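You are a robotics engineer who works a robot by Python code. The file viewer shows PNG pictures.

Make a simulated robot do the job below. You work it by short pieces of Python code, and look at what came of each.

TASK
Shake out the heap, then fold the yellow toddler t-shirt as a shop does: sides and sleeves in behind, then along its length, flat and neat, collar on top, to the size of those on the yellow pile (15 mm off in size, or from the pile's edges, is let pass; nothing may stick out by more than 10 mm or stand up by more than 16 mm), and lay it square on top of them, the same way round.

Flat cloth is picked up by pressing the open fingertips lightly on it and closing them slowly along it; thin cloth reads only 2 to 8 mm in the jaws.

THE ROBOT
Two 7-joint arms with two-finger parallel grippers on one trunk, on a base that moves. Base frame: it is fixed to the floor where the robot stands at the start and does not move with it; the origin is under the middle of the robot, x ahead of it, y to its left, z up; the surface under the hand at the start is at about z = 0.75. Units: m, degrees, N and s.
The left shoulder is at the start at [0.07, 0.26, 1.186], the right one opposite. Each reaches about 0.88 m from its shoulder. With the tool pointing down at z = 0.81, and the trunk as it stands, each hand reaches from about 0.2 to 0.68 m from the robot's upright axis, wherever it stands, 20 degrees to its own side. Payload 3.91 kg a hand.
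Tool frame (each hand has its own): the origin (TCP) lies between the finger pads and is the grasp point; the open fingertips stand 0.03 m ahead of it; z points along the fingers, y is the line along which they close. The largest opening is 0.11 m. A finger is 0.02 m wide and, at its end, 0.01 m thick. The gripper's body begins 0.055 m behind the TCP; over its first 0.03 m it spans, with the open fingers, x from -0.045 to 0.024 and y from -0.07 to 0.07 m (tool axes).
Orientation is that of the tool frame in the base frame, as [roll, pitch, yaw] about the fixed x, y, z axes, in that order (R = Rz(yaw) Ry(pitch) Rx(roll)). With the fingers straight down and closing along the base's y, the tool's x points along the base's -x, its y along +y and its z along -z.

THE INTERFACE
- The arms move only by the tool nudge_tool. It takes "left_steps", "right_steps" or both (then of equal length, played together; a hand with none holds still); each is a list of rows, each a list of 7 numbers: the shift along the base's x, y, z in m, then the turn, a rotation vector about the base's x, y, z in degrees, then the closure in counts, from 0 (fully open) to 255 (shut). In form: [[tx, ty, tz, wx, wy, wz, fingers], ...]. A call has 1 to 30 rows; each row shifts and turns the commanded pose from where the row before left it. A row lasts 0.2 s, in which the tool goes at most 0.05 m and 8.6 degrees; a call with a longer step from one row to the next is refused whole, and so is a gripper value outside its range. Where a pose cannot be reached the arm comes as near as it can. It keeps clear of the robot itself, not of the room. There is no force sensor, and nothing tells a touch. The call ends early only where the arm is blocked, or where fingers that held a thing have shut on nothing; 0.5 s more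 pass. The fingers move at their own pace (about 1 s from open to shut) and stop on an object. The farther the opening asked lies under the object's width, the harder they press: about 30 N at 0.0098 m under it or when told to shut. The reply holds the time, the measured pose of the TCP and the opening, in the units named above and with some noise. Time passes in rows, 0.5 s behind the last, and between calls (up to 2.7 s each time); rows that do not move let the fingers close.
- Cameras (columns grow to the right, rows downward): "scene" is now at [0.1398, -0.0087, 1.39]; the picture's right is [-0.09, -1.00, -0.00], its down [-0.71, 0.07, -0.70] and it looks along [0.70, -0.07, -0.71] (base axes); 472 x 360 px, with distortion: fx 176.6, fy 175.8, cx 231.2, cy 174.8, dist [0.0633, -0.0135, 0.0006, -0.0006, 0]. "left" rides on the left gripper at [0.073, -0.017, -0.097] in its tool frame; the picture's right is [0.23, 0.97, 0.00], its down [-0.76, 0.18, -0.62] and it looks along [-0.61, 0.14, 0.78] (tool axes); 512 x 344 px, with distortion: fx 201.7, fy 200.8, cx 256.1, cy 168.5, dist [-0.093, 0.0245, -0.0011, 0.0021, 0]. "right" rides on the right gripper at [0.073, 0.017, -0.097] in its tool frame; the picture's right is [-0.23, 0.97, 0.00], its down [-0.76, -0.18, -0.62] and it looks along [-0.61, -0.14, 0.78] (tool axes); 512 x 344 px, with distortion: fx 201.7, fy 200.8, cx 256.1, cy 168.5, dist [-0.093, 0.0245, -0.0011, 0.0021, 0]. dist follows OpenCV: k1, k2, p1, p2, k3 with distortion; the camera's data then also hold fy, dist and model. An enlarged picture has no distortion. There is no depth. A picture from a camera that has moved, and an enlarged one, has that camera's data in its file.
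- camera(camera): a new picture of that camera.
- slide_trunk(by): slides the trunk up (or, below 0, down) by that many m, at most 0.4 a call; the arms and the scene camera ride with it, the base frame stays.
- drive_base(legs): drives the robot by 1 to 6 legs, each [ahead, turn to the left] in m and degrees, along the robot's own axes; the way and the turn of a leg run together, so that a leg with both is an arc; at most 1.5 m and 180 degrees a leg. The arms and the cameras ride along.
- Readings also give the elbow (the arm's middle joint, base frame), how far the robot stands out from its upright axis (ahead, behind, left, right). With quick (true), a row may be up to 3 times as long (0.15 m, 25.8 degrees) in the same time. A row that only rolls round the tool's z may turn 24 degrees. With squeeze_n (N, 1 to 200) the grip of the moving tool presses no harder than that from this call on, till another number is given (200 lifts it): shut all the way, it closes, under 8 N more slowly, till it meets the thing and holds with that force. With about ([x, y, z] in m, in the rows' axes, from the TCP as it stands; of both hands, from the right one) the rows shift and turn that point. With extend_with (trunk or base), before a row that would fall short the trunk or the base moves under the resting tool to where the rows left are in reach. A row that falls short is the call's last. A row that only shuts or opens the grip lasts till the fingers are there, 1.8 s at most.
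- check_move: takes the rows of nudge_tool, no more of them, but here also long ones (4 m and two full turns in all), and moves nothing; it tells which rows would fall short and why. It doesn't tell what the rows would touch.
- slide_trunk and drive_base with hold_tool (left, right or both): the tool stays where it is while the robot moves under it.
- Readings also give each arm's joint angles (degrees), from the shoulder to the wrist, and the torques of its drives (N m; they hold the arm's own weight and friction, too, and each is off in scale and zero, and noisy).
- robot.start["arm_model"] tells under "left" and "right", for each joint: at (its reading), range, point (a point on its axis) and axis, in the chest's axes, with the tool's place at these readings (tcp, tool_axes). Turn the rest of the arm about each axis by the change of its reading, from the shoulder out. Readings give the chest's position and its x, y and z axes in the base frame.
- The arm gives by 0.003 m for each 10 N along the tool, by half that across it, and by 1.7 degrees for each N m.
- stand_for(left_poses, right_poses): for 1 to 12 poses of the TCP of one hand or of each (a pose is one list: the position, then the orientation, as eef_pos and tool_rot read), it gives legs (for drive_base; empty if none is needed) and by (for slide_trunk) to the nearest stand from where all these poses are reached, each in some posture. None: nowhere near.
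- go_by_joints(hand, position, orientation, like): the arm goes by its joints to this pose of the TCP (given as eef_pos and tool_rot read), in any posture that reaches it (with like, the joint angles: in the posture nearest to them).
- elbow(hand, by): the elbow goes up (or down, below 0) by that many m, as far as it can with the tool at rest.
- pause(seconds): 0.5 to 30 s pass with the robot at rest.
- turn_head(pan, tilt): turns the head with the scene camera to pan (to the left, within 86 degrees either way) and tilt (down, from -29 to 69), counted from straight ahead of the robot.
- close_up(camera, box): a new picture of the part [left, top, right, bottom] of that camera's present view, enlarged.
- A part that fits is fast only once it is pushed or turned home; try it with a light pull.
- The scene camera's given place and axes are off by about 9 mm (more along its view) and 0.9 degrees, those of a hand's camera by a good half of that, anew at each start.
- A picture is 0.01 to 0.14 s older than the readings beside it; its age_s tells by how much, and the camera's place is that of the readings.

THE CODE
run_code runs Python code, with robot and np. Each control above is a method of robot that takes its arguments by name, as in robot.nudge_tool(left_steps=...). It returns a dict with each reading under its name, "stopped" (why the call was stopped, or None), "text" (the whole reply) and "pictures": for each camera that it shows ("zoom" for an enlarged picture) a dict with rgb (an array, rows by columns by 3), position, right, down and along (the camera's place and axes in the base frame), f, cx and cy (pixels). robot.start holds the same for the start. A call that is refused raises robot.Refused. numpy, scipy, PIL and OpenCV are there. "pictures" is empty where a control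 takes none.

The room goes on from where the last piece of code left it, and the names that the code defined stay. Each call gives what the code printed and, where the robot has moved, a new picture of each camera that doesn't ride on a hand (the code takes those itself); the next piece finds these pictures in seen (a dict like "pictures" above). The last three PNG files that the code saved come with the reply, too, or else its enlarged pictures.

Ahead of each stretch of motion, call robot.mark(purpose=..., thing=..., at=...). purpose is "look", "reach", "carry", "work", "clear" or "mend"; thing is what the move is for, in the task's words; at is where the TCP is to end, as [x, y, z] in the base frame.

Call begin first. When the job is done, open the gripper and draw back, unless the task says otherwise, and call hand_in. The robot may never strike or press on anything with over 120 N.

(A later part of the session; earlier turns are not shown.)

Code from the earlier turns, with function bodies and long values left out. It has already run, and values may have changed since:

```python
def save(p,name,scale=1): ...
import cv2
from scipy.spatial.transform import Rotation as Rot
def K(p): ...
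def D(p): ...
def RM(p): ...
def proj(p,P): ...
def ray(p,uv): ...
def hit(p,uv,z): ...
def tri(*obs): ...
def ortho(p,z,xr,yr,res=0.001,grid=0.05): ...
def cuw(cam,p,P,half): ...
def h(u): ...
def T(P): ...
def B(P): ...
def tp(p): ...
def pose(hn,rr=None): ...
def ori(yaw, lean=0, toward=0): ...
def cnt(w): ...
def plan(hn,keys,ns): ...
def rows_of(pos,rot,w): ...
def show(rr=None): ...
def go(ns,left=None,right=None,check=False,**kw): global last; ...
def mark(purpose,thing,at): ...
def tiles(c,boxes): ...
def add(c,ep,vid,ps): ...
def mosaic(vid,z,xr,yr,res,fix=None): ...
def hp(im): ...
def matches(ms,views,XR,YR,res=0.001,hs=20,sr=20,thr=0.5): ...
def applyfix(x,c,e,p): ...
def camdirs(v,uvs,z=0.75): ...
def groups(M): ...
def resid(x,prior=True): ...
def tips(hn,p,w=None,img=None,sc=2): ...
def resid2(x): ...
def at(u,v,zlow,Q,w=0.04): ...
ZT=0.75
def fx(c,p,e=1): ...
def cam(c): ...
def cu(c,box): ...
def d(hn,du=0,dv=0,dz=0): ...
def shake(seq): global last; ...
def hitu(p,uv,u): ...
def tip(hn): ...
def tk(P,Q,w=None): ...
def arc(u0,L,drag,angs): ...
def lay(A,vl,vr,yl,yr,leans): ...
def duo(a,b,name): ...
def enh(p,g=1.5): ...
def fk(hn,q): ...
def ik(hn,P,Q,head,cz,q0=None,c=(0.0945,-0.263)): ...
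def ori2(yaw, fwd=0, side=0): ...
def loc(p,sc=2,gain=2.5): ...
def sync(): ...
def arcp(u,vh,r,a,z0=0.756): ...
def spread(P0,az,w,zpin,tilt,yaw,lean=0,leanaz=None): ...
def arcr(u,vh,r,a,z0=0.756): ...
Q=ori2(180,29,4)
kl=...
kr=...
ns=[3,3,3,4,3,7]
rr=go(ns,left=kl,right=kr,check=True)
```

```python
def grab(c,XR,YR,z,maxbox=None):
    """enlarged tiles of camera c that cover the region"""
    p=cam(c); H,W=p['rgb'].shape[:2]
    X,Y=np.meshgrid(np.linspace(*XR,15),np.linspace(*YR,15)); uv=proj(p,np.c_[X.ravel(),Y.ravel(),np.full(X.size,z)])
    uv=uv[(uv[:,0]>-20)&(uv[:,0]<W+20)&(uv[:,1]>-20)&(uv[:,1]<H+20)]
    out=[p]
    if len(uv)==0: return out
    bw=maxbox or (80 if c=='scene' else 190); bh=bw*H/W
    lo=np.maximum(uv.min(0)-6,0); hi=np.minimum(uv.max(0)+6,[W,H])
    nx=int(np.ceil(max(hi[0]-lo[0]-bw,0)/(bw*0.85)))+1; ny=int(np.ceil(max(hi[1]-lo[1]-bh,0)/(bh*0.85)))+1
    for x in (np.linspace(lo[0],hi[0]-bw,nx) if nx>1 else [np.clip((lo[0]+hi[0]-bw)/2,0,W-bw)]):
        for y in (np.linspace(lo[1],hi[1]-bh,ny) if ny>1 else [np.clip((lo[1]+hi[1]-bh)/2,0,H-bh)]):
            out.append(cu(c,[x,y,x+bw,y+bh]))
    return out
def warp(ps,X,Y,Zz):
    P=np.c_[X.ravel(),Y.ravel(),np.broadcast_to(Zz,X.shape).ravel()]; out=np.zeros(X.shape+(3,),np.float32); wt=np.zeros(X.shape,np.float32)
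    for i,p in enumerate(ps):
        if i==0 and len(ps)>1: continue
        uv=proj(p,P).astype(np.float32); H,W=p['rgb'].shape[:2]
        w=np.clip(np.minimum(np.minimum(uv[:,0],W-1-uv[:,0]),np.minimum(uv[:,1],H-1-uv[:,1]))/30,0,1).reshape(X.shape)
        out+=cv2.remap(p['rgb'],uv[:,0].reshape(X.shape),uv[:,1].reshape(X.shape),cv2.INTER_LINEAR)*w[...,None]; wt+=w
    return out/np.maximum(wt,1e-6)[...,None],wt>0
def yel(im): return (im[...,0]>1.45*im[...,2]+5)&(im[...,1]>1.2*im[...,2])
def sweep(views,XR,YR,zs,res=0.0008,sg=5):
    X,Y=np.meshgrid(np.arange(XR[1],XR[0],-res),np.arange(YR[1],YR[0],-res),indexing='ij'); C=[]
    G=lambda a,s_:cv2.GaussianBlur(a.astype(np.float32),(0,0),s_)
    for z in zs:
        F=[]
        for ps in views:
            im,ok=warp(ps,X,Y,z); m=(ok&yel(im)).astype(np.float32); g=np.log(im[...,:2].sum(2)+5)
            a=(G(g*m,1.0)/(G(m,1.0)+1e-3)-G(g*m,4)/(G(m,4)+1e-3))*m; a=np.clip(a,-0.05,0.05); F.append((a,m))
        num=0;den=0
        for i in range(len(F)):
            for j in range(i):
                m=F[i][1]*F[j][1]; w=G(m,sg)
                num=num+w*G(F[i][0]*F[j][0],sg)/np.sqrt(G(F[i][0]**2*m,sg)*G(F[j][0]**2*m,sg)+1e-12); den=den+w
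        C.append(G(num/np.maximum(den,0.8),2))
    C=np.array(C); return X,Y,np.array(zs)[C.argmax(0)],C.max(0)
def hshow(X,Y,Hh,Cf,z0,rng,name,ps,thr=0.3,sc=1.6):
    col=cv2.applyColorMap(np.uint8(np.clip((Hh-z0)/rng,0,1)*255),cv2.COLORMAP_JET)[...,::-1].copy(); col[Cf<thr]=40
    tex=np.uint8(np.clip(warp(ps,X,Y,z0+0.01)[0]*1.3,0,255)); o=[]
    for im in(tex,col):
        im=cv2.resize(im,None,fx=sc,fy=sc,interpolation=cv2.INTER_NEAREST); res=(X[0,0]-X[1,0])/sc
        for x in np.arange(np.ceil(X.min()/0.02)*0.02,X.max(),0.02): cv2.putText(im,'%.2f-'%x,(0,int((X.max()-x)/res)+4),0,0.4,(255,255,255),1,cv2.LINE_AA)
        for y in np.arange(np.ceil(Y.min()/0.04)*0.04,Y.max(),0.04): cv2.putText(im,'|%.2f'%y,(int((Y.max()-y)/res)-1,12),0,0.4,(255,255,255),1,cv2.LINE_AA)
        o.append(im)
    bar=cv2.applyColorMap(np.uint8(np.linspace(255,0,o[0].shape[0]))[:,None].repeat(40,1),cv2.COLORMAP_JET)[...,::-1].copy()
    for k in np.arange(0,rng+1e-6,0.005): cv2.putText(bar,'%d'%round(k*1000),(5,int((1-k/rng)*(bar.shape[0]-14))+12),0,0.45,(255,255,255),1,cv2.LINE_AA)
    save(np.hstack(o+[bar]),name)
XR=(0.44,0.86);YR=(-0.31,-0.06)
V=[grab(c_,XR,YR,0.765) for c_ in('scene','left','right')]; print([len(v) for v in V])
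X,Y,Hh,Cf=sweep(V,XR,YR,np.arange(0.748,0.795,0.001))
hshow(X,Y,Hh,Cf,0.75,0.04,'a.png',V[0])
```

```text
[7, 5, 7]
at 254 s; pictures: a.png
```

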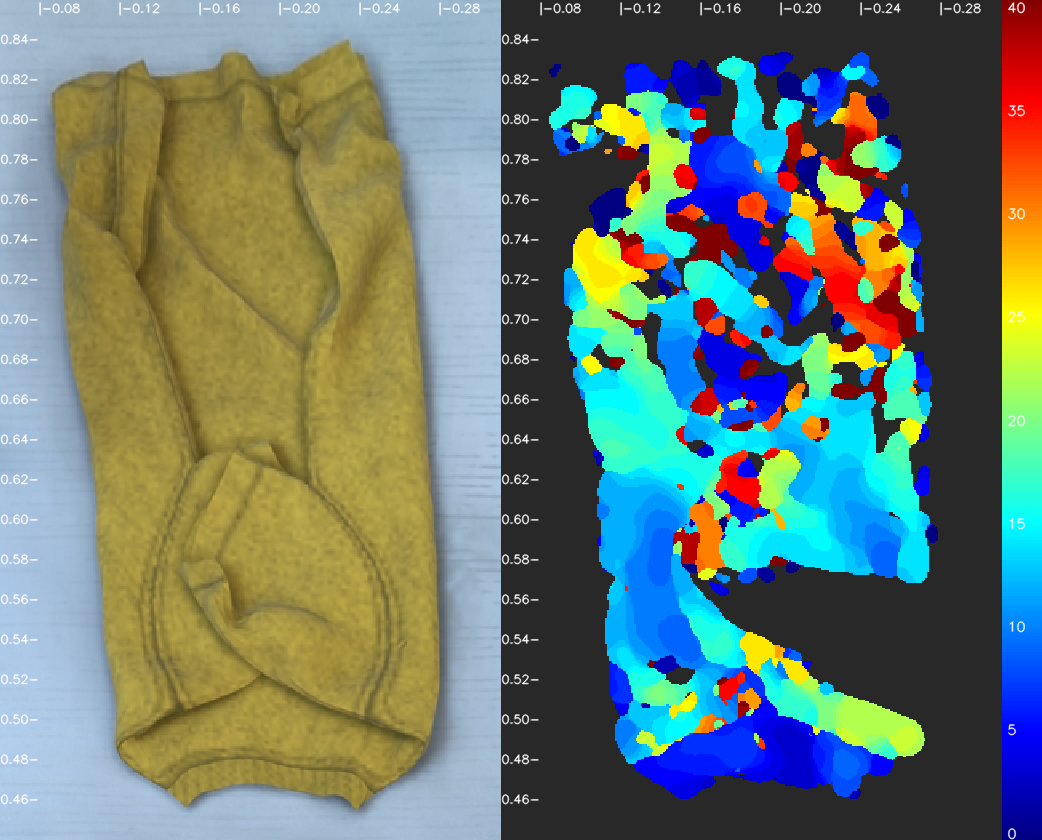

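```python
def oriA(yaw,fwd,side,A):
    return Rot.from_euler('z',A,degrees=True)*ori2(yaw,fwd,side)
tests=[]
for hn,sg in(('left',1),('right',-1)):
    for nm,u,lat,z,f_,s_ in[('hem',0.815,0.062,0.755,0,15),('hem',0.815,0.062,0.755,0,22),('top',0.655,0.062,0.92,10,15),('sh',0.49,0.062,0.765,10,15),('sh30',0.49,0.062,0.765,30,15),('sh0',0.485,0.062,0.755,0,15),('hang',0.55,0.062,1.0,0,15)]:
        tests.append((hn,nm,[u-sg*lat*0.09,-0.196+(u-0.48)*0.09+sg*lat,z],oriA(-90*sg,f_,-sg*s_,5)))
for head in(2,6):
  for cz in(1.186,1.09,1.02):
    print(head,cz,[(hn[0]+n,round(float(ik(hn,tk(P,Q_)[0],Q_,head,cz,q0=[90,15,-120,90,-50,0,70])[0]))) for hn,n,P,Q_ in tests])
```

```text
2 1.186 [('lhem', 10), ('lhem', 4), ('ltop', 0), ('lsh', 0), ('lsh30', 0), ('lsh0', 0), ('lhang', 0), ('rhem', 44), ('rhem', 37), ('rtop', 0), ('rsh', 0), ('rsh30', 0), ('rsh0', 0), ('rhang', 0)]
2 1.09 [('lhem', 0), ('lhem', 0), ('ltop', 0), ('lsh', 0), ('lsh30', 20), ('lsh0', 0), ('lhang', 0), ('rhem', 28), ('rhem', 18), ('rtop', 0), ('rsh', 0), ('rsh30', 0), ('rsh0', 0), ('rhang', 0)]
2 1.02 [('lhem', 0), ('lhem', 0), ('ltop', 0), ('lsh', 0), ('lsh30', 44), ('lsh0', 0), ('lhang', 0), ('rhem', 23), ('rhem', 11), ('rtop', 0), ('rsh', 0), ('rsh30', 0), ('rsh0', 0), ('rhang', 0)]
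6 1.186 [('lhem', 25), ('lhem', 19), ('ltop', 0), ('lsh', 0), ('lsh30', 0), ('lsh0', 0), ('lhang', 0), ('rhem', 29), ('rhem', 21), ('rtop', 0), ('rsh', 0), ('rsh30', 0), ('rsh0', 0), ('rhang', 0)]
6 1.09 [('lhem', 10), ('lhem', 1), ('ltop', 0), ('lsh', 0), ('lsh30', 4), ('lsh0', 0), ('lhang', 0), ('rhem', 13), ('rhem', 3), ('rtop', 0), ('rsh', 0), ('rsh30', 0), ('rsh0', 0), ('rhang', 0)]
6 1.02 [('lhem', 6), ('lhem', 0), ('ltop', 0), ('lsh', 0), ('lsh30', 28), ('lsh0', 0), ('lhang', 0), ('rhem', 9), ('rhem', 0), ('rtop', 0), ('rsh', 0), ('rsh30', 3), ('rsh0', 0), ('rhang', 0)]
at 254 s; pictures: none, as the robot has not moved
```

```python
mark('work','yellow toddler t-shirt (crease the side folds)',[0.555,-0.12,0.785])
last=robot.drive_base(legs=[[0,10]]); print(last['robot x, y, heading']); sync()
QL=ori2(-85,0,-10);QR=ori2(91,0,10); e=np.array([-0.05,-0.0045,0])
pl=(0.553,-0.121);pr=(0.553,-0.269)
kl=[(at(*pl,0.83,QL),QL,0.03),(at(*pl,0.79,QL,0.004),QL,0.004),(at(*pl,0.7547,QL,0.004),None,None),(at(*pl,0.7545,QL,0.11),None,0.11),(at(*pl,0.7525,QL,0.11),None,None),(at(*pl,0.7525,QL,0.11)+e,None,None),(at(*pl,0.80,QL,0.11)+e,None,None)]
kr=[(at(0.57,-0.275,0.83,QR),QR,0.03),(at(*pr,0.79,QR,0.004),QR,0.004),(at(*pr,0.7547,QR,0.004),None,None),(at(*pr,0.7545,QR,0.11),None,0.11),(at(*pr,0.7525,QR,0.11),None,None),(at(*pr,0.7525,QR,0.11)+e,None,None),(at(*pr,0.80,QR,0.11)+e,None,None)]
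ns=[11,3,4,10,1,8,4]
rr=go(ns,left=kl,right=kr,check=True)
if 'every row' in rr['text']:
    go(ns[:4],left=kl[:4],right=kr[:4]); go(ns[4:],left=kl[4:],right=kr[4:])
    S=cam('scene');Z=cuw('scene',S,[0.6,-0.2,0.76],75); save(ortho(Z,0.76,(0.38,0.84),(-0.42,0.02),0.0006,0.02),'b.png');R=cam('right');save(R,'a.png',2);L=cam('left');save(L,'c.png',2)
```

```text
[0.1301, -0.2487, 11.9]
left max step 0.020 2.8
right max step 0.023 7.9
every row is in reach
left [ 0.5527 -0.1152  0.7873] err [-0.3  0.6  0.6] rot err 0.3 w 0.1097 q [89.9, 18.8, -120.8, 103.6, -50.0, -5.1, 82.2] tau [20.91, -0.02, 7.32, 0.78, 0.42, 0.1, 0.12] elb [0.5018 0.1266 1.169 ]
right [ 0.5531 -0.2738  0.786 ] err [0.1 0.4 0. ] rot err 0.1 w 0.1099 q [79.0, 13.4, -103.0, 99.8, -66.1, -13.1, 87.0] tau [18.79, -2.49, 6.27, 0.62, 0.23, 0.22, -0.08] elb [ 0.5543 -0.547   1.107 ]
t 262.0 stopped None chest [ 0.0947 -0.2632  1.186 ]
left [ 0.503  -0.1195  0.8324] err [0.  0.8 0.2] rot err 0.3 w 0.1097 q [94.6, 20.4, -118.6, 118.2, -53.8, -8.5, 93.6] tau [19.54, -0.44, 6.41, 1.2, 0.59, 0.1, 0.06] elb [0.499 0.136 1.2  ]
right [ 0.5027 -0.2781  0.8313] err [-0.3  0.6 -0.2] rot err 0.1 w 0.1099 q [82.8, 13.7, -100.9, 114.8, -71.4, -14.1, 102.1] tau [17.75, -2.42, 6.6, 0.41, 0.19, 0.17, -0.09] elb [ 0.5593 -0.5477  1.133 ]
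t 265.2 stopped None chest [ 0.0948 -0.2631  1.1857]
at 265 s; pictures: scene, b.png, a.png, c.png
```

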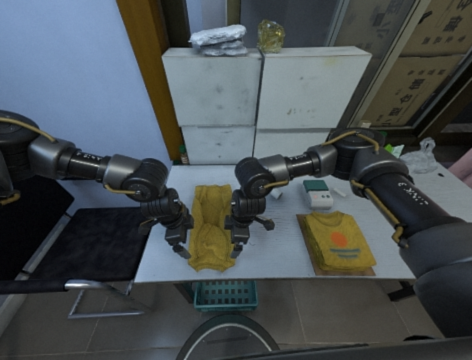

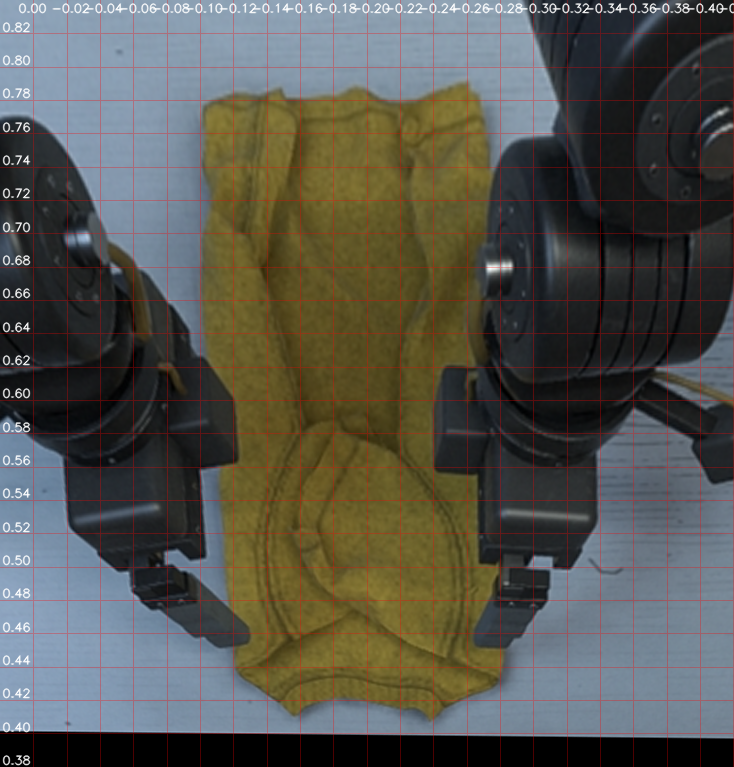

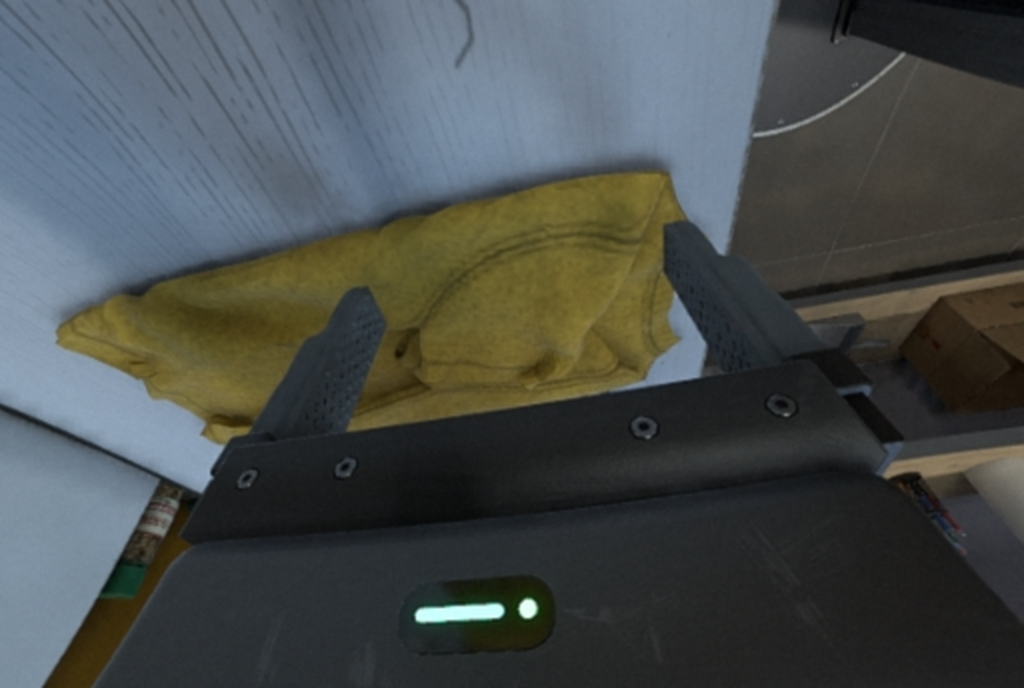

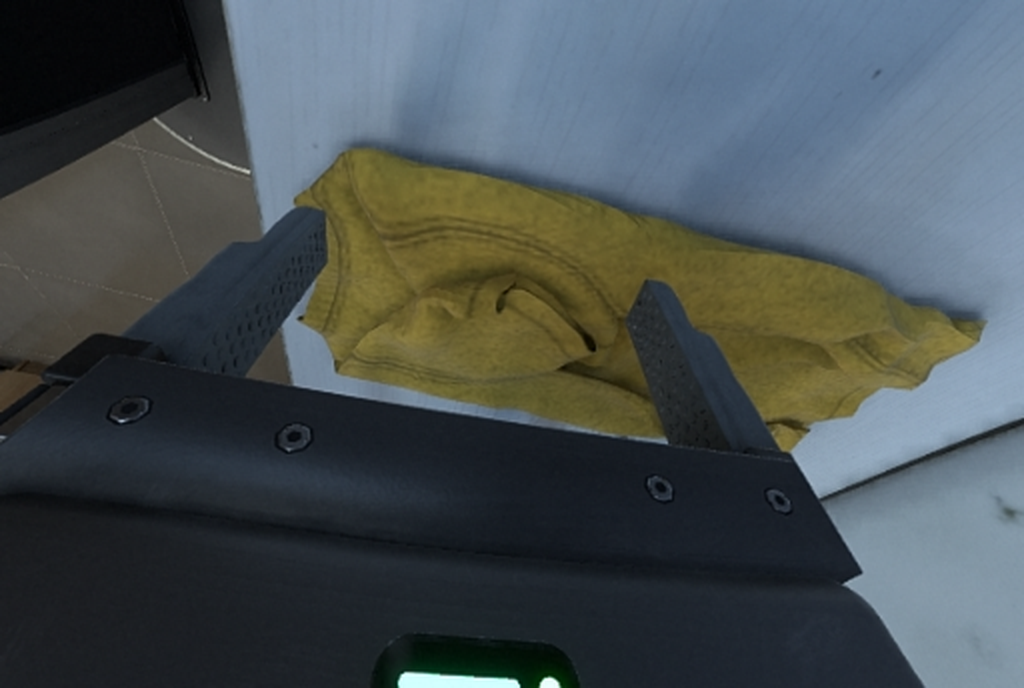

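```python
XR=(0.39,0.81);YR=(-0.32,-0.07)
V=[grab(c_,XR,YR,0.765) for c_ in('scene','left','right')]
def orth(ps,z,xr,yr,res=0.0005,grid=0.02,g=1.3):
    X,Y=np.meshgrid(np.arange(xr[1],xr[0],-res),np.arange(yr[1],yr[0],-res),indexing='ij')
    im=np.uint8(np.clip(warp(ps,X,Y,z)[0]*g,0,255)); ov=im.copy()
    gx=np.arange(np.ceil(xr[0]/grid-1e-6)*grid,xr[1],grid); gy=np.arange(np.ceil(yr[0]/grid-1e-6)*grid,yr[1],grid)
    for x in gx: v=int(round((xr[1]-x)/res)); cv2.line(ov,(0,v),(im.shape[1],v),(255,0,0),1)
    for y in gy: u=int(round((yr[1]-y)/res)); cv2.line(ov,(u,0),(u,im.shape[0]),(255,0,0),1)
    im=cv2.addWeighted(ov,0.3,im,0.7,0)
    for x in gx: cv2.putText(im,'%.2f'%x,(2,int((xr[1]-x)/res)-2),0,0.4,(0,0,0),1,cv2.LINE_AA)
    for y in gy: cv2.putText(im,('%.2f'%y).replace('0.','.'),(int((yr[1]-y)/res)-15,12),0,0.4,(0,0,0),1,cv2.LINE_AA)
    return im
save(np.hstack([orth(v,0.758,XR,YR) for v in V]),'a.png')
X,Y,Hh,Cf=sweep(V,XR,YR,np.arange(0.748,0.795,0.001))
hshow(X,Y,Hh,Cf,0.75,0.04,'b.png',V[0])
```

```text
at 265 s; pictures: a.png, b.png
```

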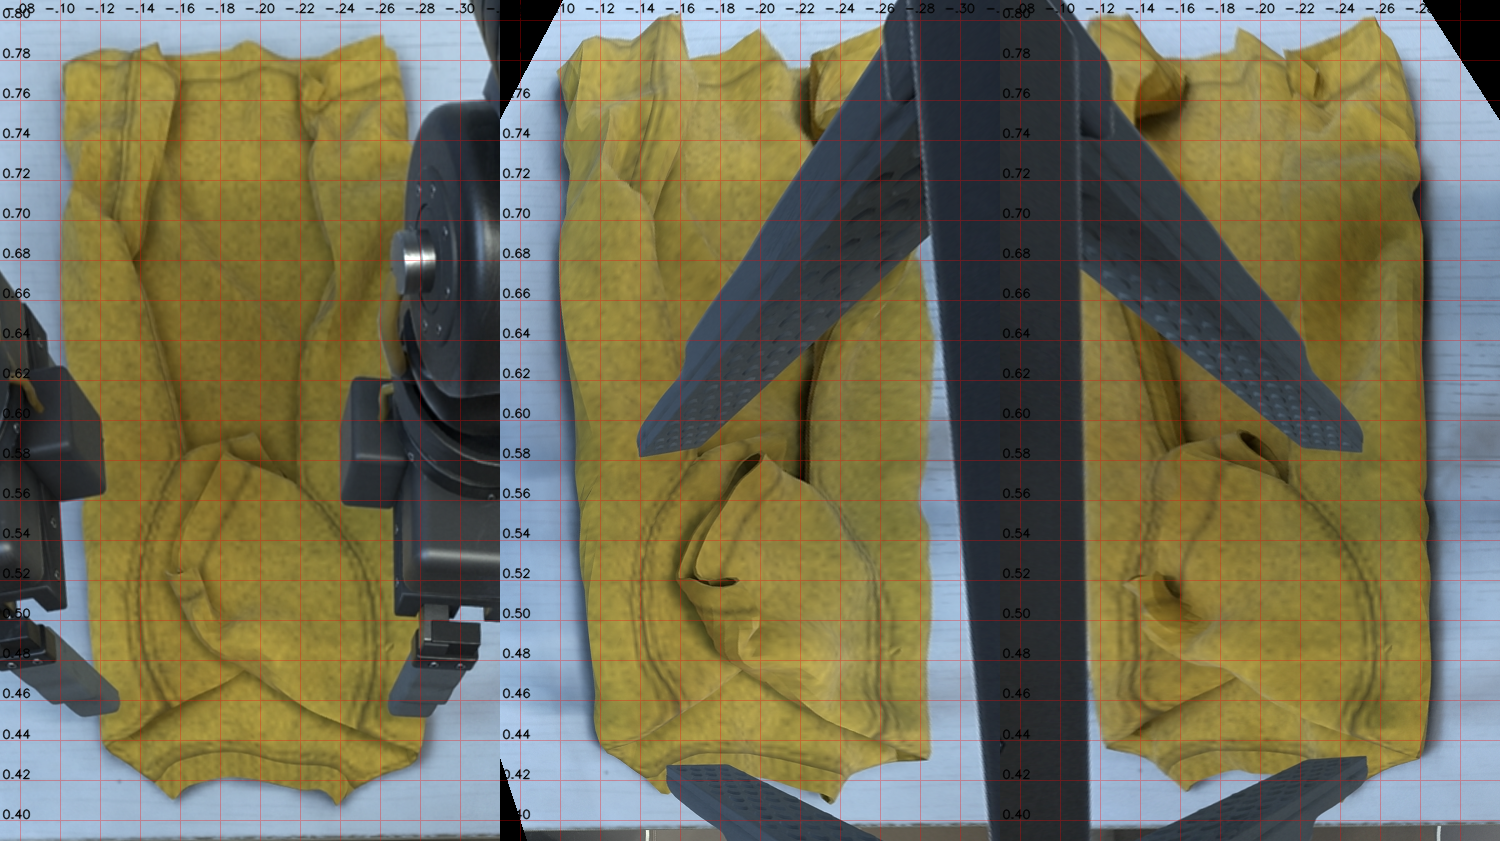

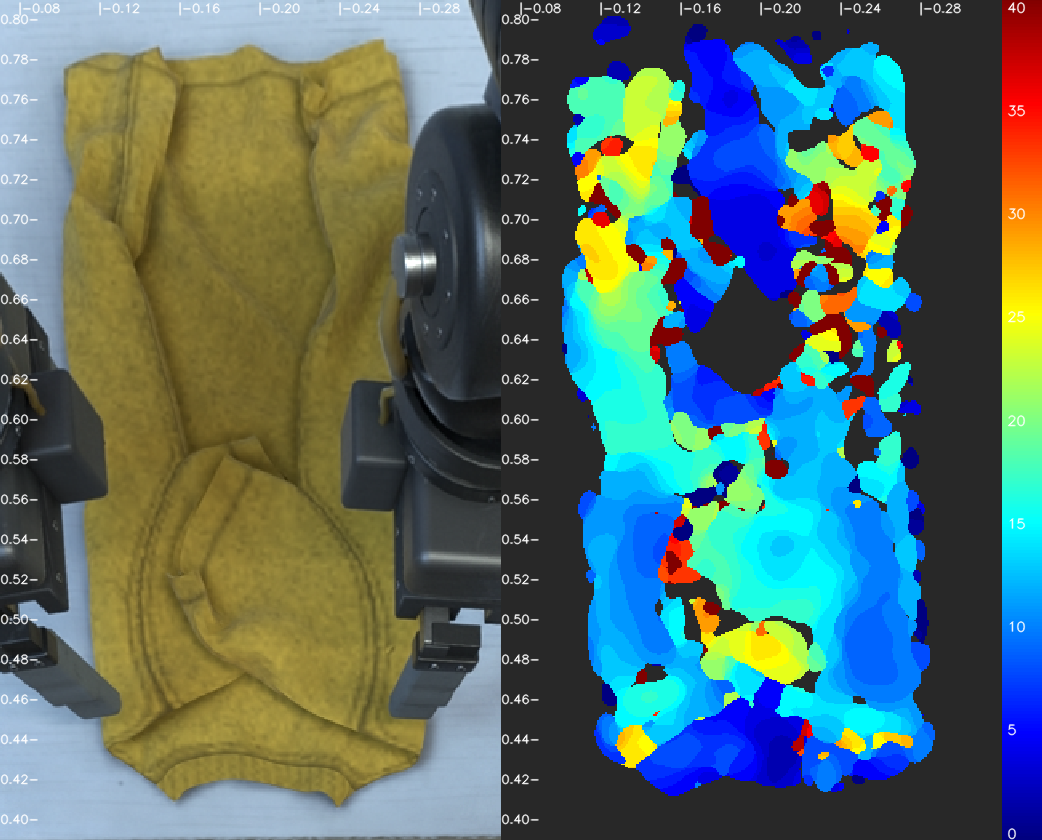

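```python
QL=ori2(-89,0,-10);QR=ori2(92,0,10); c=0.68
kl=[(at(c-0.03,-0.100,0.80,QL,0.04),QL,0.04),(at(c,-0.101,0.78,QL,0.02),QL,0.02),(at(c,-0.113,0.765,QL,0.02),None,None),(at(c,-0.121,0.7553,QL,0.02),None,None),(at(c,-0.121,0.755,QL,0.11),None,0.11),(at(c,-0.121,0.80,QL,0.11),None,None)]
kr=[(at(c-0.03,-0.280,0.80,QR,0.04),QR,0.04),(at(c,-0.278,0.78,QR,0.02),QR,0.02),(at(c,-0.267,0.765,QR,0.02),None,None),(at(c,-0.260,0.7553,QR,0.02),None,None),(at(c,-0.260,0.755,QR,0.11),None,0.11),(at(c,-0.260,0.80,QR,0.11),None,None)]
ns=[6,3,3,3,10,4]
rr=go(ns,left=kl,right=kr,check=True)
if 'every row' in rr['text']:
    mark('work','yellow toddler t-shirt (crease the side folds)',kl[4][0])
    go(ns,left=kl,right=kr)
    V=[grab(c_,XR,YR,0.765) for c_ in('scene','left','right')]
    save(np.hstack([orth(v,0.758,XR,YR) for v in V]),'a.png')
    X,Y,Hh,Cf=sweep(V,XR,YR,np.arange(0.748,0.795,0.001))
    hshow(X,Y,Hh,Cf,0.75,0.04,'b.png',V[0])
```

```text
left max step 0.031 0.8
right max step 0.031 0.2
every row is in reach
left [ 0.6793 -0.1148  0.8315] err [-0.7  1.   0. ] rot err 0.2 w 0.1099 q [94.4, 10.6, -121.9, 74.8, -51.6, 16.7, 65.0] tau [24.92, -0.53, 5.73, -2.04, 0.44, 0.15, 0.01] elb [0.5161 0.0743 1.198 ]
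right [ 0.6804 -0.2647  0.832 ] err [0.4 0.5 0.3] rot err 0.2 w 0.1099 q [86.0, 7.3, -103.1, 70.5, -66.7, 4.5, 66.6] tau [22.08, -2.42, 6.38, -1.34, 0.19, 0.21, -0.15] elb [ 0.5628 -0.5058  1.152 ]
t 271.6 stopped None chest [ 0.0945 -0.2632  1.1856]
at 272 s; pictures: scene, a.png, b.png
```

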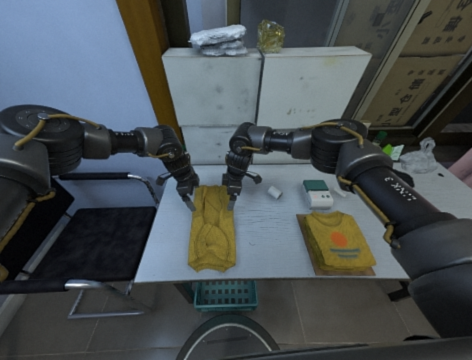

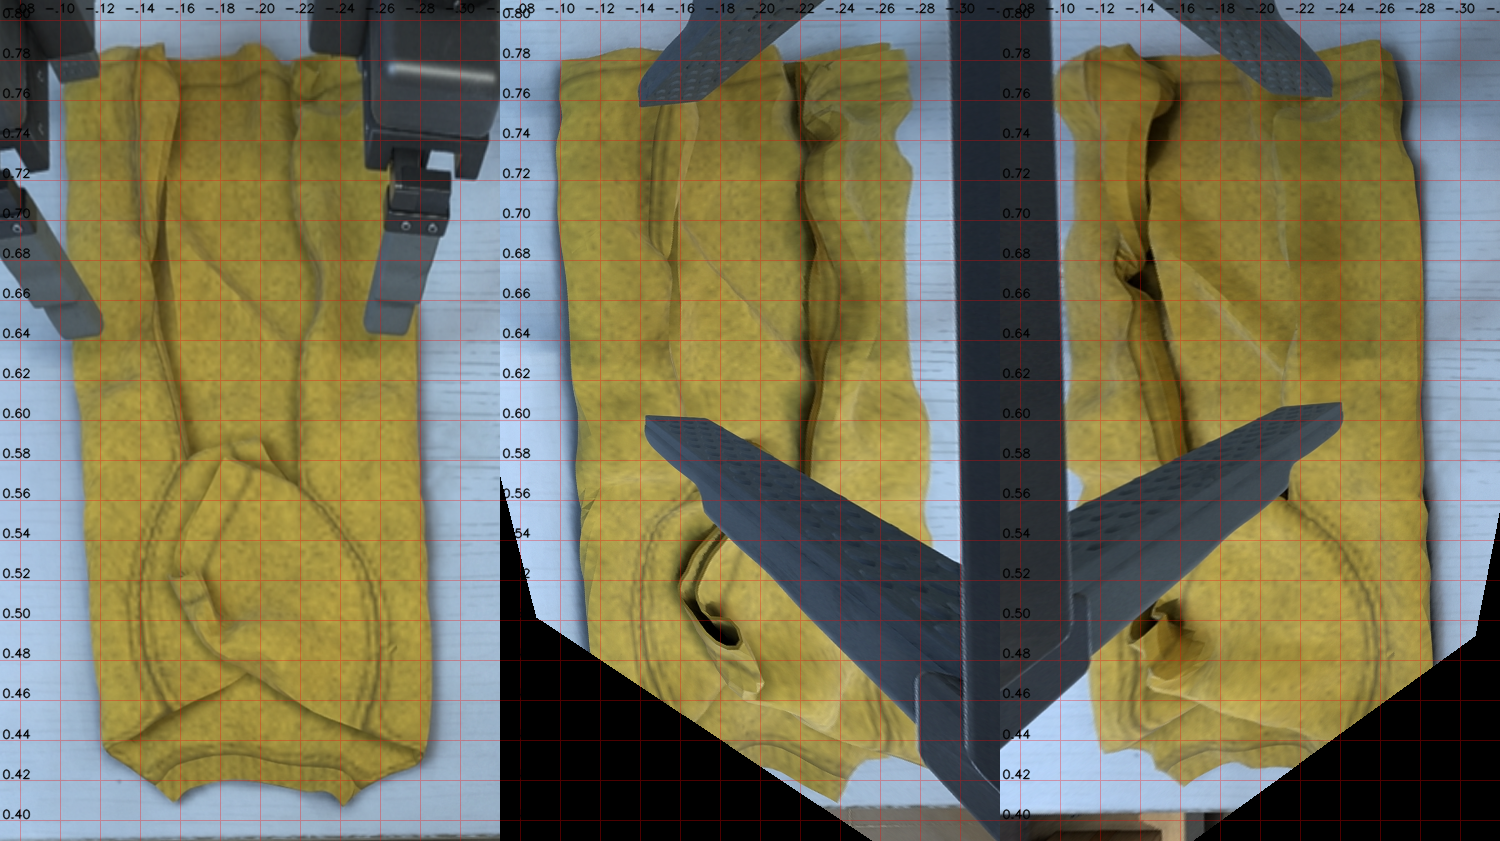

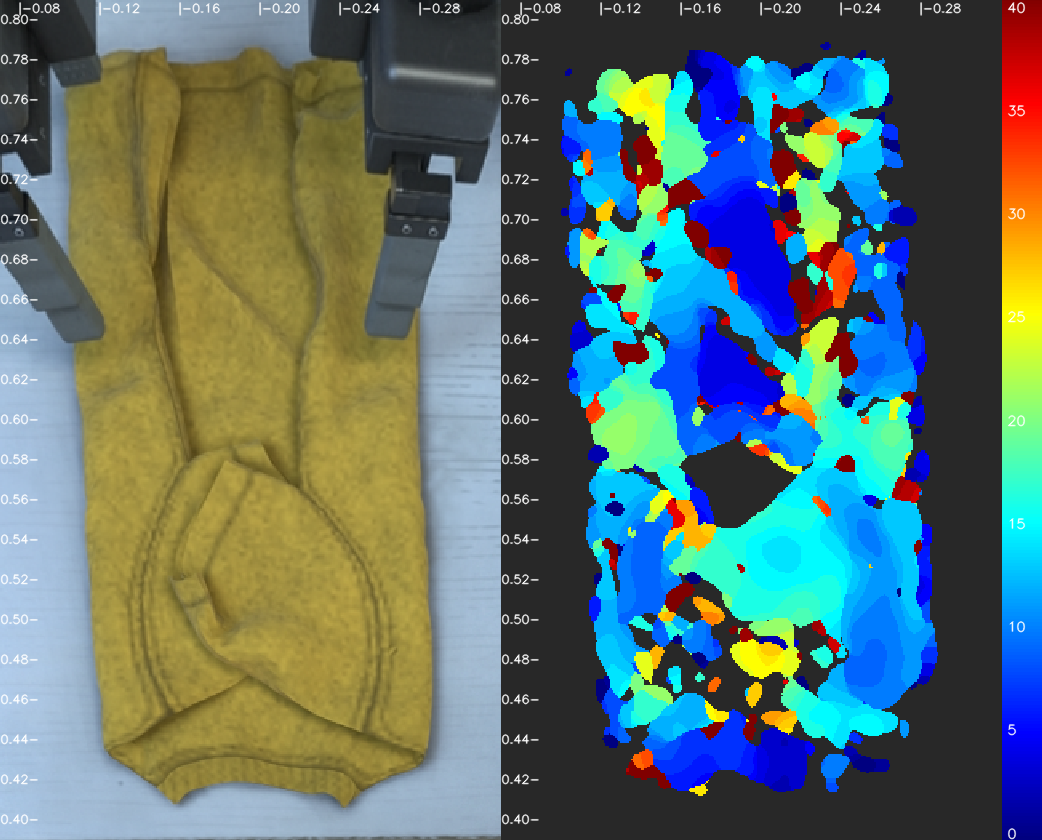

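```python
Q1=ori2(-90,0,-6)
kl=[(at(0.56,-0.16,0.81,Q1,0.02),Q1,0.03),(at(0.52,-0.180,0.79,Q1,0.02),Q1,0.012),(at(0.52,-0.170,0.7595,Q1,0.012),None,None),(at(0.52,-0.169,0.7585,Q1,0.09),None,0.09),(at(0.52,-0.169,0.80,Q1,0.09),None,None)]
kr=[tk([0.69,-0.30,0.82],ori2(91,0,18),0.06),tk([0.70,-0.31,0.82],ori2(91,0,22),0.03),(None,None,0.02),(None,None,None),(None,None,None)]
ns=[6,3,4,8,3]
QL=ori2(-90,0,-20);QR=ori2(90,0,20); c=0.70
kl2=[(at(c,-0.138,0.795,QL,0.02),QL,0.02),(at(c,-0.147,0.7555,QL,0.02),None,None),(at(c,-0.147,0.7555,QL,0.11),None,0.11),(at(c,-0.14,0.80,QL,0.11),None,None),(at(0.755,-0.12,0.825,QL,0.04),ori2(-90,0,-14),0.04)]
kr2=[(at(c,-0.240,0.795,QR,0.02),QR,0.02),(at(c,-0.231,0.7555,QR,0.02),None,None),(at(c,-0.231,0.7555,QR,0.11),None,0.11),(at(c,-0.24,0.80,QR,0.11),None,None),(at(0.755,-0.255,0.825,QR,0.04),ori2(90,0,14),0.04)]
ns2=[8,5,9,3,4]
rr=go([3,2,2,2,2,4,3,3,2,3],left=kl+kl2,right=kr+kr2,check=True)
if 'every row' in rr['text']:
    mark('work','yellow toddler t-shirt (stroke the cuff and flaps flat)',kl2[2][0])
    go(ns,left=kl,right=kr); go(ns2,left=kl2,right=kr2)
    V=[grab(c_,XR,YR,0.765) for c_ in('scene','left','right')]
    save(np.hstack([orth(v,0.758,XR,YR) for v in V]),'a.png')
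    X,Y,Hh,Cf=sweep(V,XR,YR,np.arange(0.748,0.795,0.001))
    hshow(X,Y,Hh,Cf,0.75,0.04,'b.png',V[0])
```

```text
left max step 0.058 4.2
right max step 0.026 3.0
every row is in reach
left [ 0.5196 -0.1654  0.8317] err [-0.4  0.4  0.8] rot err 0.2 w 0.0904 q [94.9, 10.4, -116.9, 110.8, -57.9, -4.8, 93.6] tau [20.94, -0.73, 7.56, 0.14, 0.21, 0.03, 0.13] elb [0.5168 0.0722 1.202 ]
right [ 0.7001 -0.3188  0.8432] err [0.1 0.6 0. ] rot err 0.2 w 0.0196 q [84.7, 21.2, -99.9, 77.1, -58.1, 8.6, 60.7] tau [21.81, -1.4, 6.85, -0.43, 0.61, 0.28, -0.12] elb [ 0.5538 -0.5974  1.145 ]
t 277.0 stopped None chest [ 0.0947 -0.2632  1.1835]
left [ 0.7552 -0.1088  0.8569] err [0.2 0.9 0.3] rot err 0.5 w 0.0407 q [91.8, 2.3, -125.5, 46.0, -52.3, 35.0, 50.3] tau [26.71, -0.59, 4.58, -2.47, 0.6, 0.11, 0.06] elb [0.5233 0.0219 1.188 ]
right [ 0.7553 -0.265   0.8568] err [0.3 0.3 0.2] rot err 0.2 w 0.04 q [87.0, 0.0, -106.9, 43.2, -65.0, 19.2, 52.1] tau [23.54, -2.04, 3.92, -1.91, 0.38, 0.31, -0.12] elb [ 0.559  -0.4579  1.166 ]
t 288.4 stopped None chest [ 0.0946 -0.263   1.194 ]
at 288 s; pictures: scene, a.png, b.png
```

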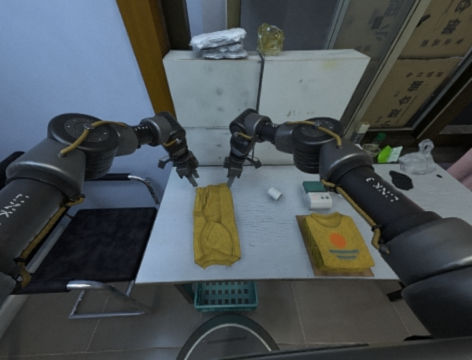

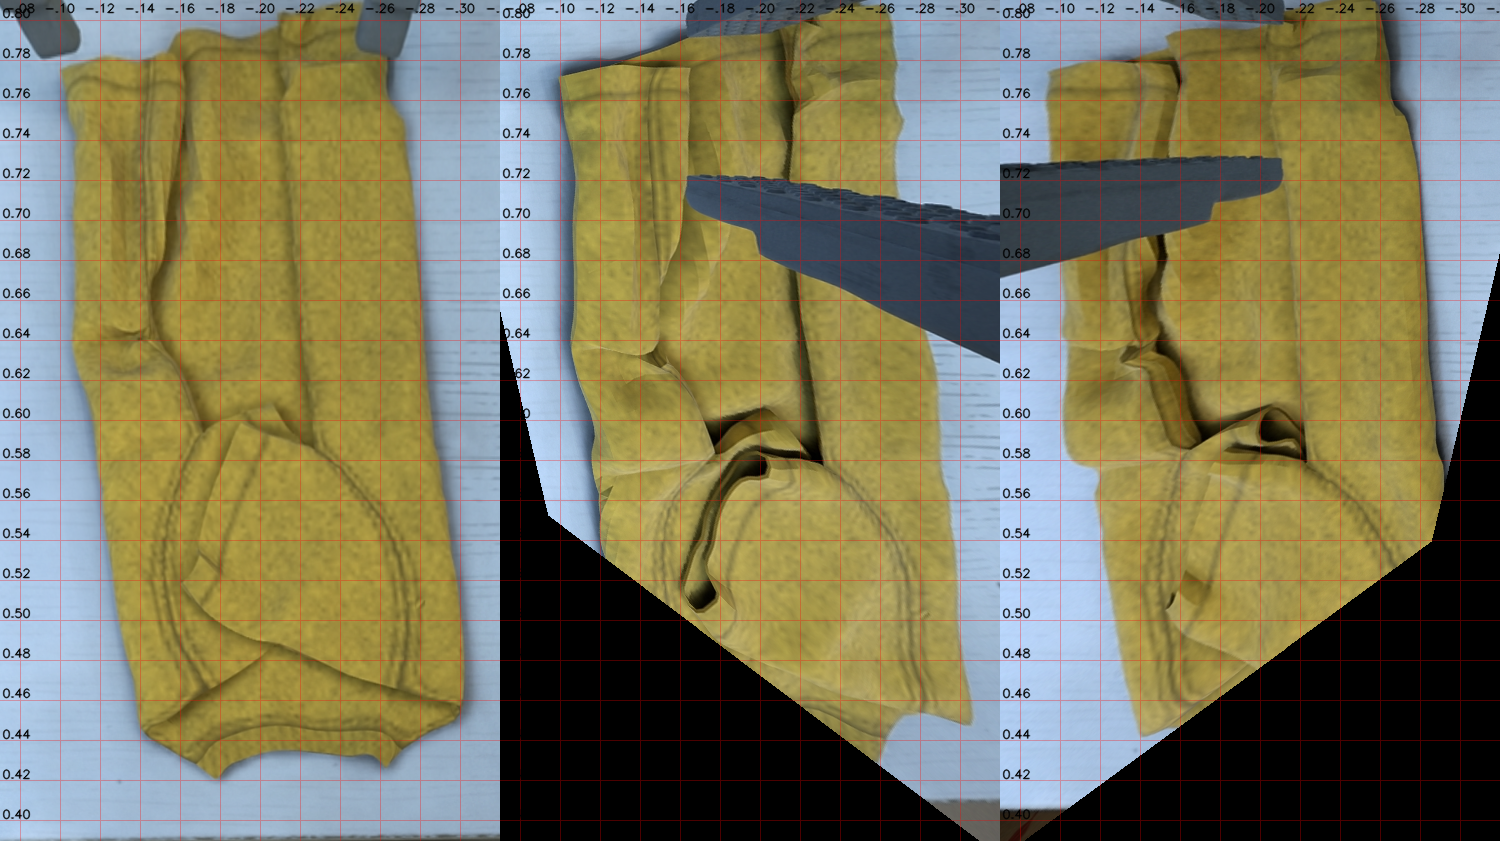

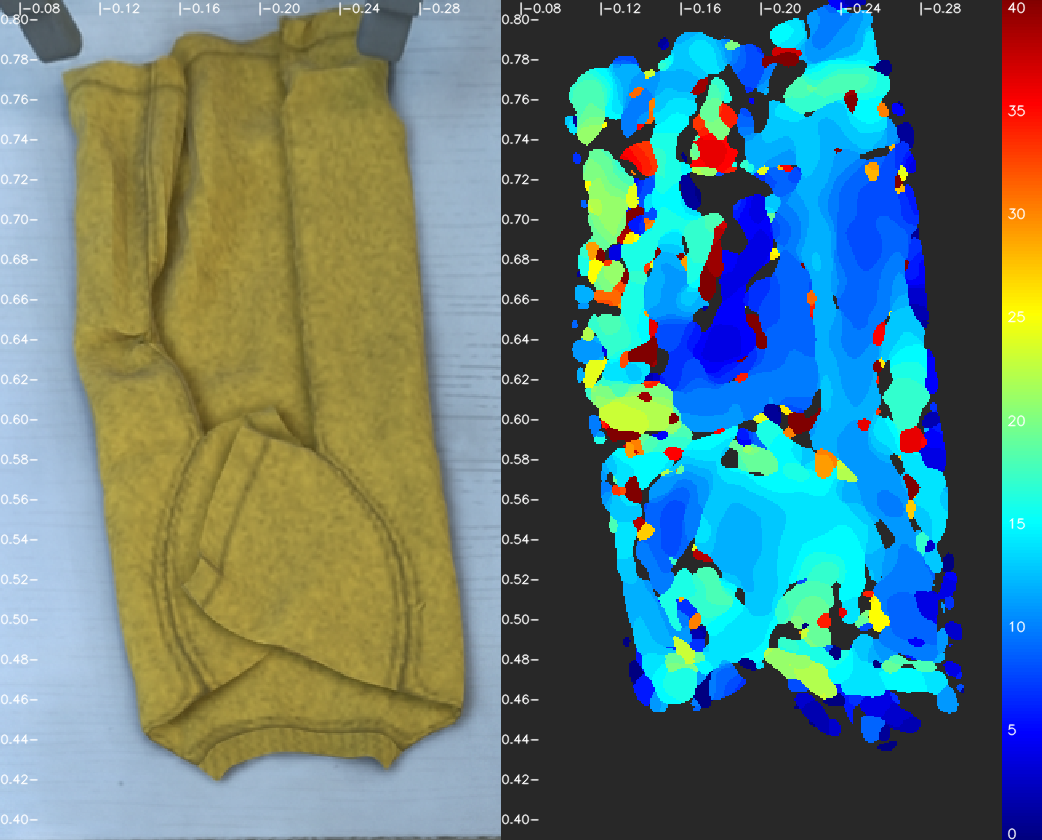

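```python
QL=ori2(-84,0,-8);QR=ori2(96,0,8)
pl=(0.625,-0.123);pr=(0.622,-0.274)
kl=[(at(*pl,0.795,QL,0.045),QL,0.045),(at(*pl,0.7528,QL,0.045),None,None),(at(*pl,0.7525,QL,0.06),None,0.061),(at(*pl,0.80,QL,0.06),None,None),(at(0.755,-0.125,0.82,QL,0.04),ori2(-82,0,-14),0.04)]
kr=[(at(*pr,0.795,QR,0.02),QR,0.02),(at(*pr,0.7535,QR,0.02),None,None),(at(*pr,0.7532,QR,0.02),None,None),(at(*pr,0.80,QR,0.02),None,None),(at(0.775,-0.25,0.82,QR,0.04),ori2(98,0,18),0.04)]
ns=[6,5,5,3,6]
rr=go(ns,left=kl,right=kr,check=True)
if 'every row' in rr['text']:
    mark('work','yellow toddler t-shirt (smooth the waist)',kl[2][0])
    go(ns,left=kl,right=kr)
    XR=(0.40,0.83)
    V=[grab(c_,XR,YR,0.765) for c_ in('scene','left','right')]
    save(np.hstack([orth(v,0.758,XR,YR) for v in V]),'a.png')
    save(cam('left'),'b.png',2);save(cam('right'),'c.png',2)
```

```text
left max step 0.029 1.7
right max step 0.034 2.1
every row is in reach
left [ 0.755  -0.1207  0.8523] err [0.  0.1 0.8] rot err 0.3 w 0.0407 q [91.2, 1.2, -122.5, 44.1, -55.5, 33.7, 56.5] tau [26.51, -1.19, 4.4, -1.85, 0.54, 0.14, 0.03] elb [0.5231 0.0128 1.177 ]
right [ 0.7751 -0.2538  0.851 ] err [ 0.1  0.3 -0.5] rot err 0.3 w 0.0405 q [86.3, -4.9, -110.9, 30.4, -62.6, 28.3, 39.3] tau [24.03, -2.43, 3.55, -2.24, 0.49, 0.29, -0.12] elb [ 0.552  -0.4267  1.151 ]
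t 298.7 stopped None chest [ 0.0946 -0.2636  1.1858]
at 299 s; pictures: scene, a.png, b.png, c.png
```

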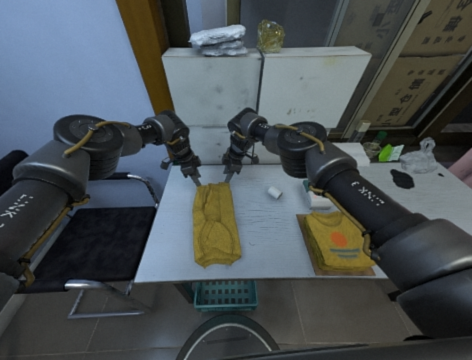

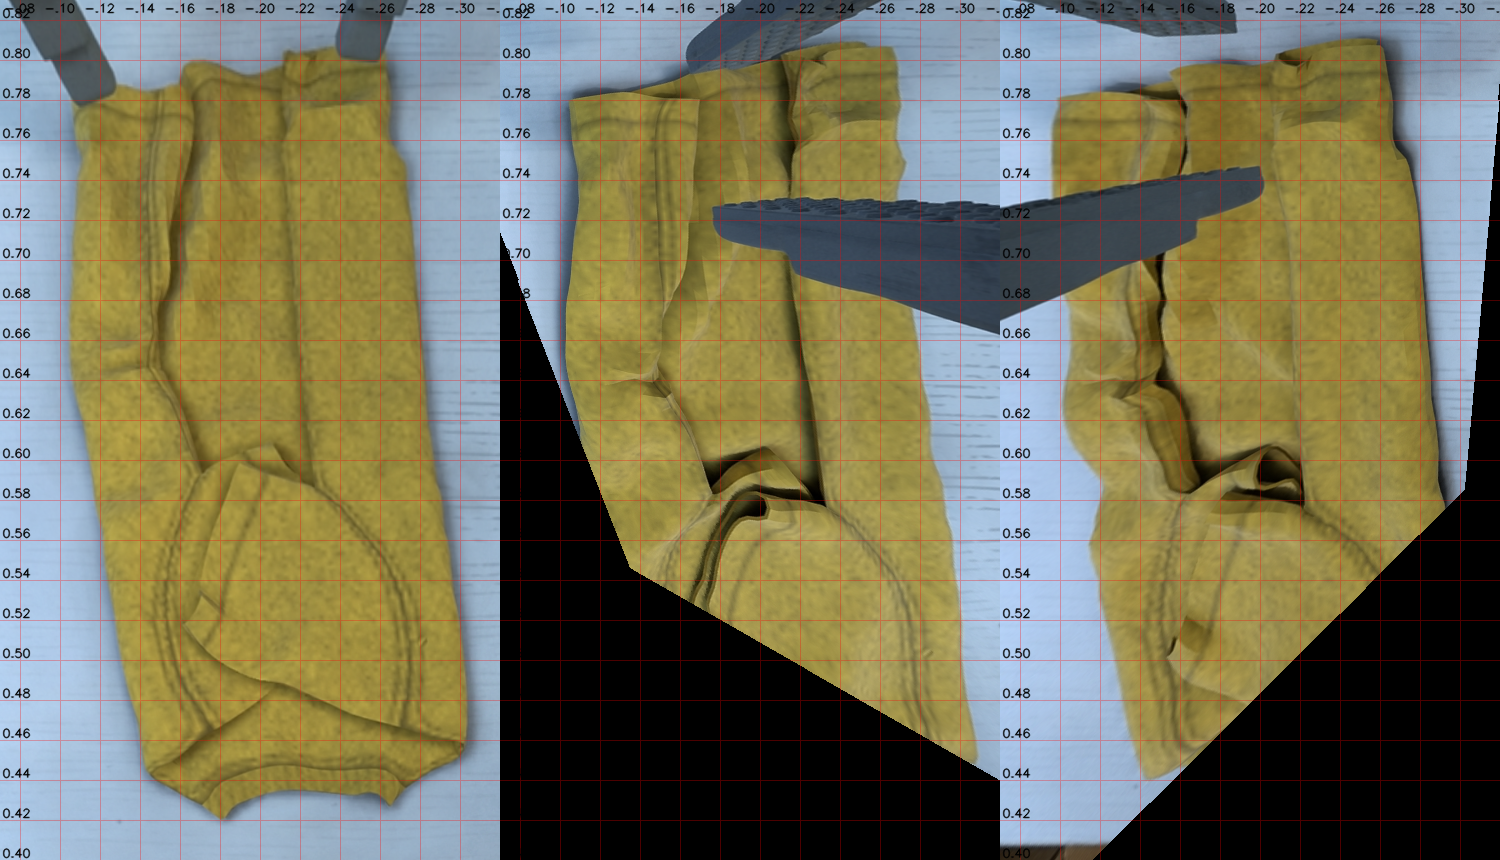

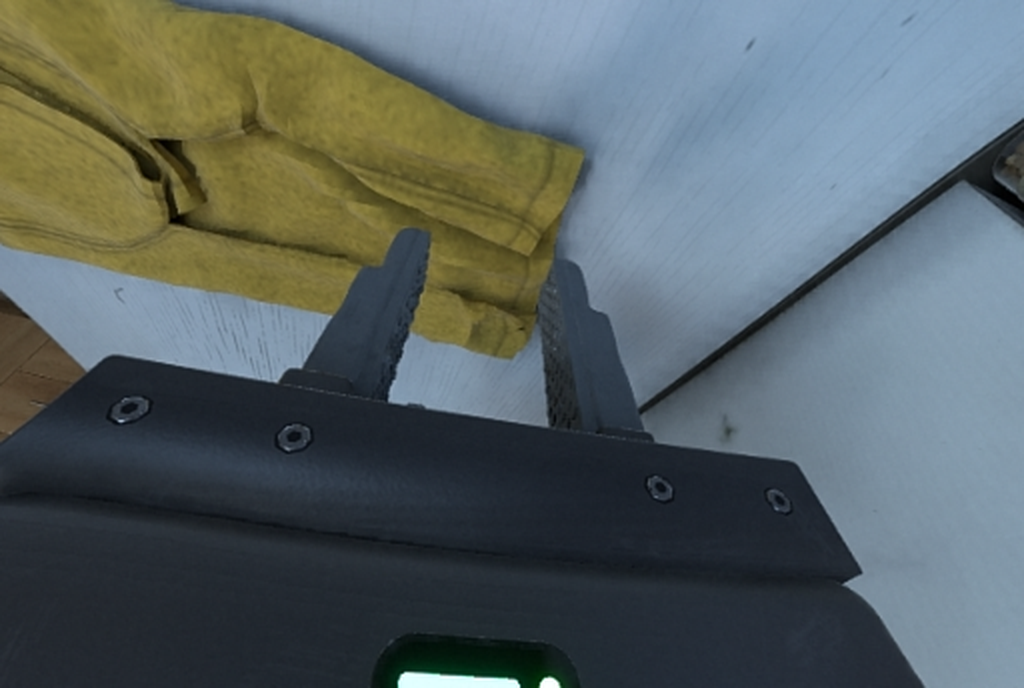

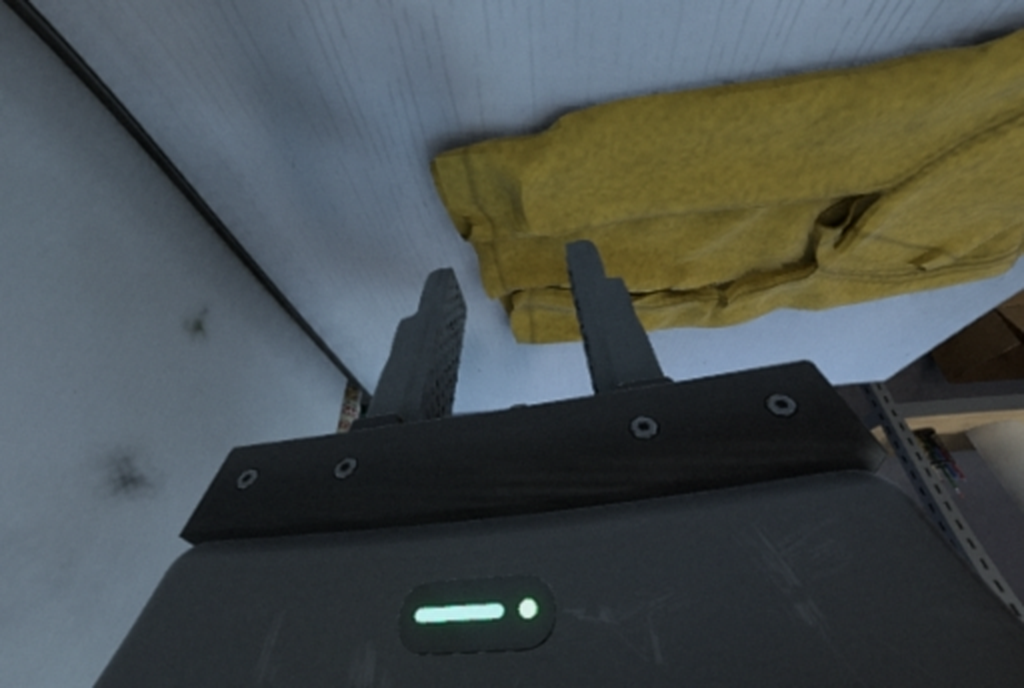

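```python
def endpinch(hn,edge,az,bite,w,Q,zl,zin=None):
    """edge: point on the cloth's edge; az: outward direction. Returns open and shut TCPs with the inner finger still."""
    e=np.array([np.cos(np.radians(az)),np.sin(np.radians(az))]); inner=np.array(edge)-e*bite
    co=inner+e*w/2; cs=inner+e*0.003
    return at(*co,0.79,Q,w),at(*co,zl+0.0005,Q,w),at(*cs,zl,Q,0.0)
for sl,sr,yl,yr in[(16,22,-84,96),(18,26,-86,92),(20,30,-86,90)]:
    QL=ori(yl,sl,yl);QR=ori(yr,sr,yr)
    a=endpinch('left',(0.785,-0.128),yl+90,0.019,0.032,QL,ZT);b=endpinch('right',(0.808,-0.238),yr-90,0.021,0.033,QR,ZT)
    kl=[(a[0],QL,0.032),(a[1],None,None),(a[2],None,0.0)];kr=[(b[0],QR,0.033),(b[1],None,None),(b[2],None,0.0)]
    rr=go([4,4,8],left=kl,right=kr,check=True)
```

```text
left max step 0.012 1.0
right max step 0.013 1.5
right hand would fall short: row 5, 6, 8 (row 5: joint 3 at its end (1 is at the shoulder); short by 0.011 m and 0.0 degrees; another posture of the arm reaches the last pose; with extend_with the robot looks for a place from which the rows are in reach)
left max step 0.012 1.7
right max step 0.013 3.0
every row is in reach
left max step 0.012 2.2
right max step 0.013 4.3
every row is in reach
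at 299 s; pictures: scene
```

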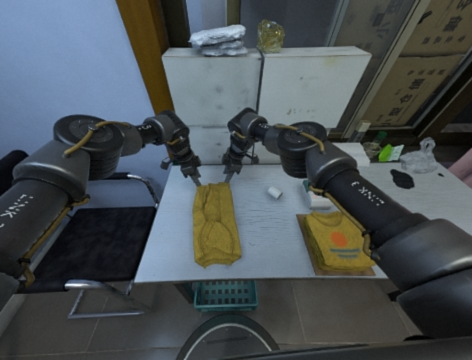

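```python
import inspect
show()
p=cam('scene'); save(p,'s.png',2)
```

```text
left [ 0.755  -0.1207  0.8523] err [0.  0.1 0.8] rot err 0.3 w 0.0407 q [91.2, 1.2, -122.5, 44.1, -55.5, 33.7, 56.5] tau [26.51, -1.19, 4.4, -1.85, 0.54, 0.14, 0.03] elb [0.5231 0.0128 1.177 ]
right [ 0.7751 -0.2538  0.851 ] err [ 0.1  0.3 -0.5] rot err 0.3 w 0.0405 q [86.3, -4.9, -110.9, 30.4, -62.6, 28.3, 39.3] tau [24.03, -2.43, 3.55, -2.24, 0.49, 0.29, -0.12] elb [ 0.552  -0.4267  1.151 ]
t 298.7 stopped None chest [ 0.0946 -0.2636  1.1858]
at 299 s; pictures: s.png
```

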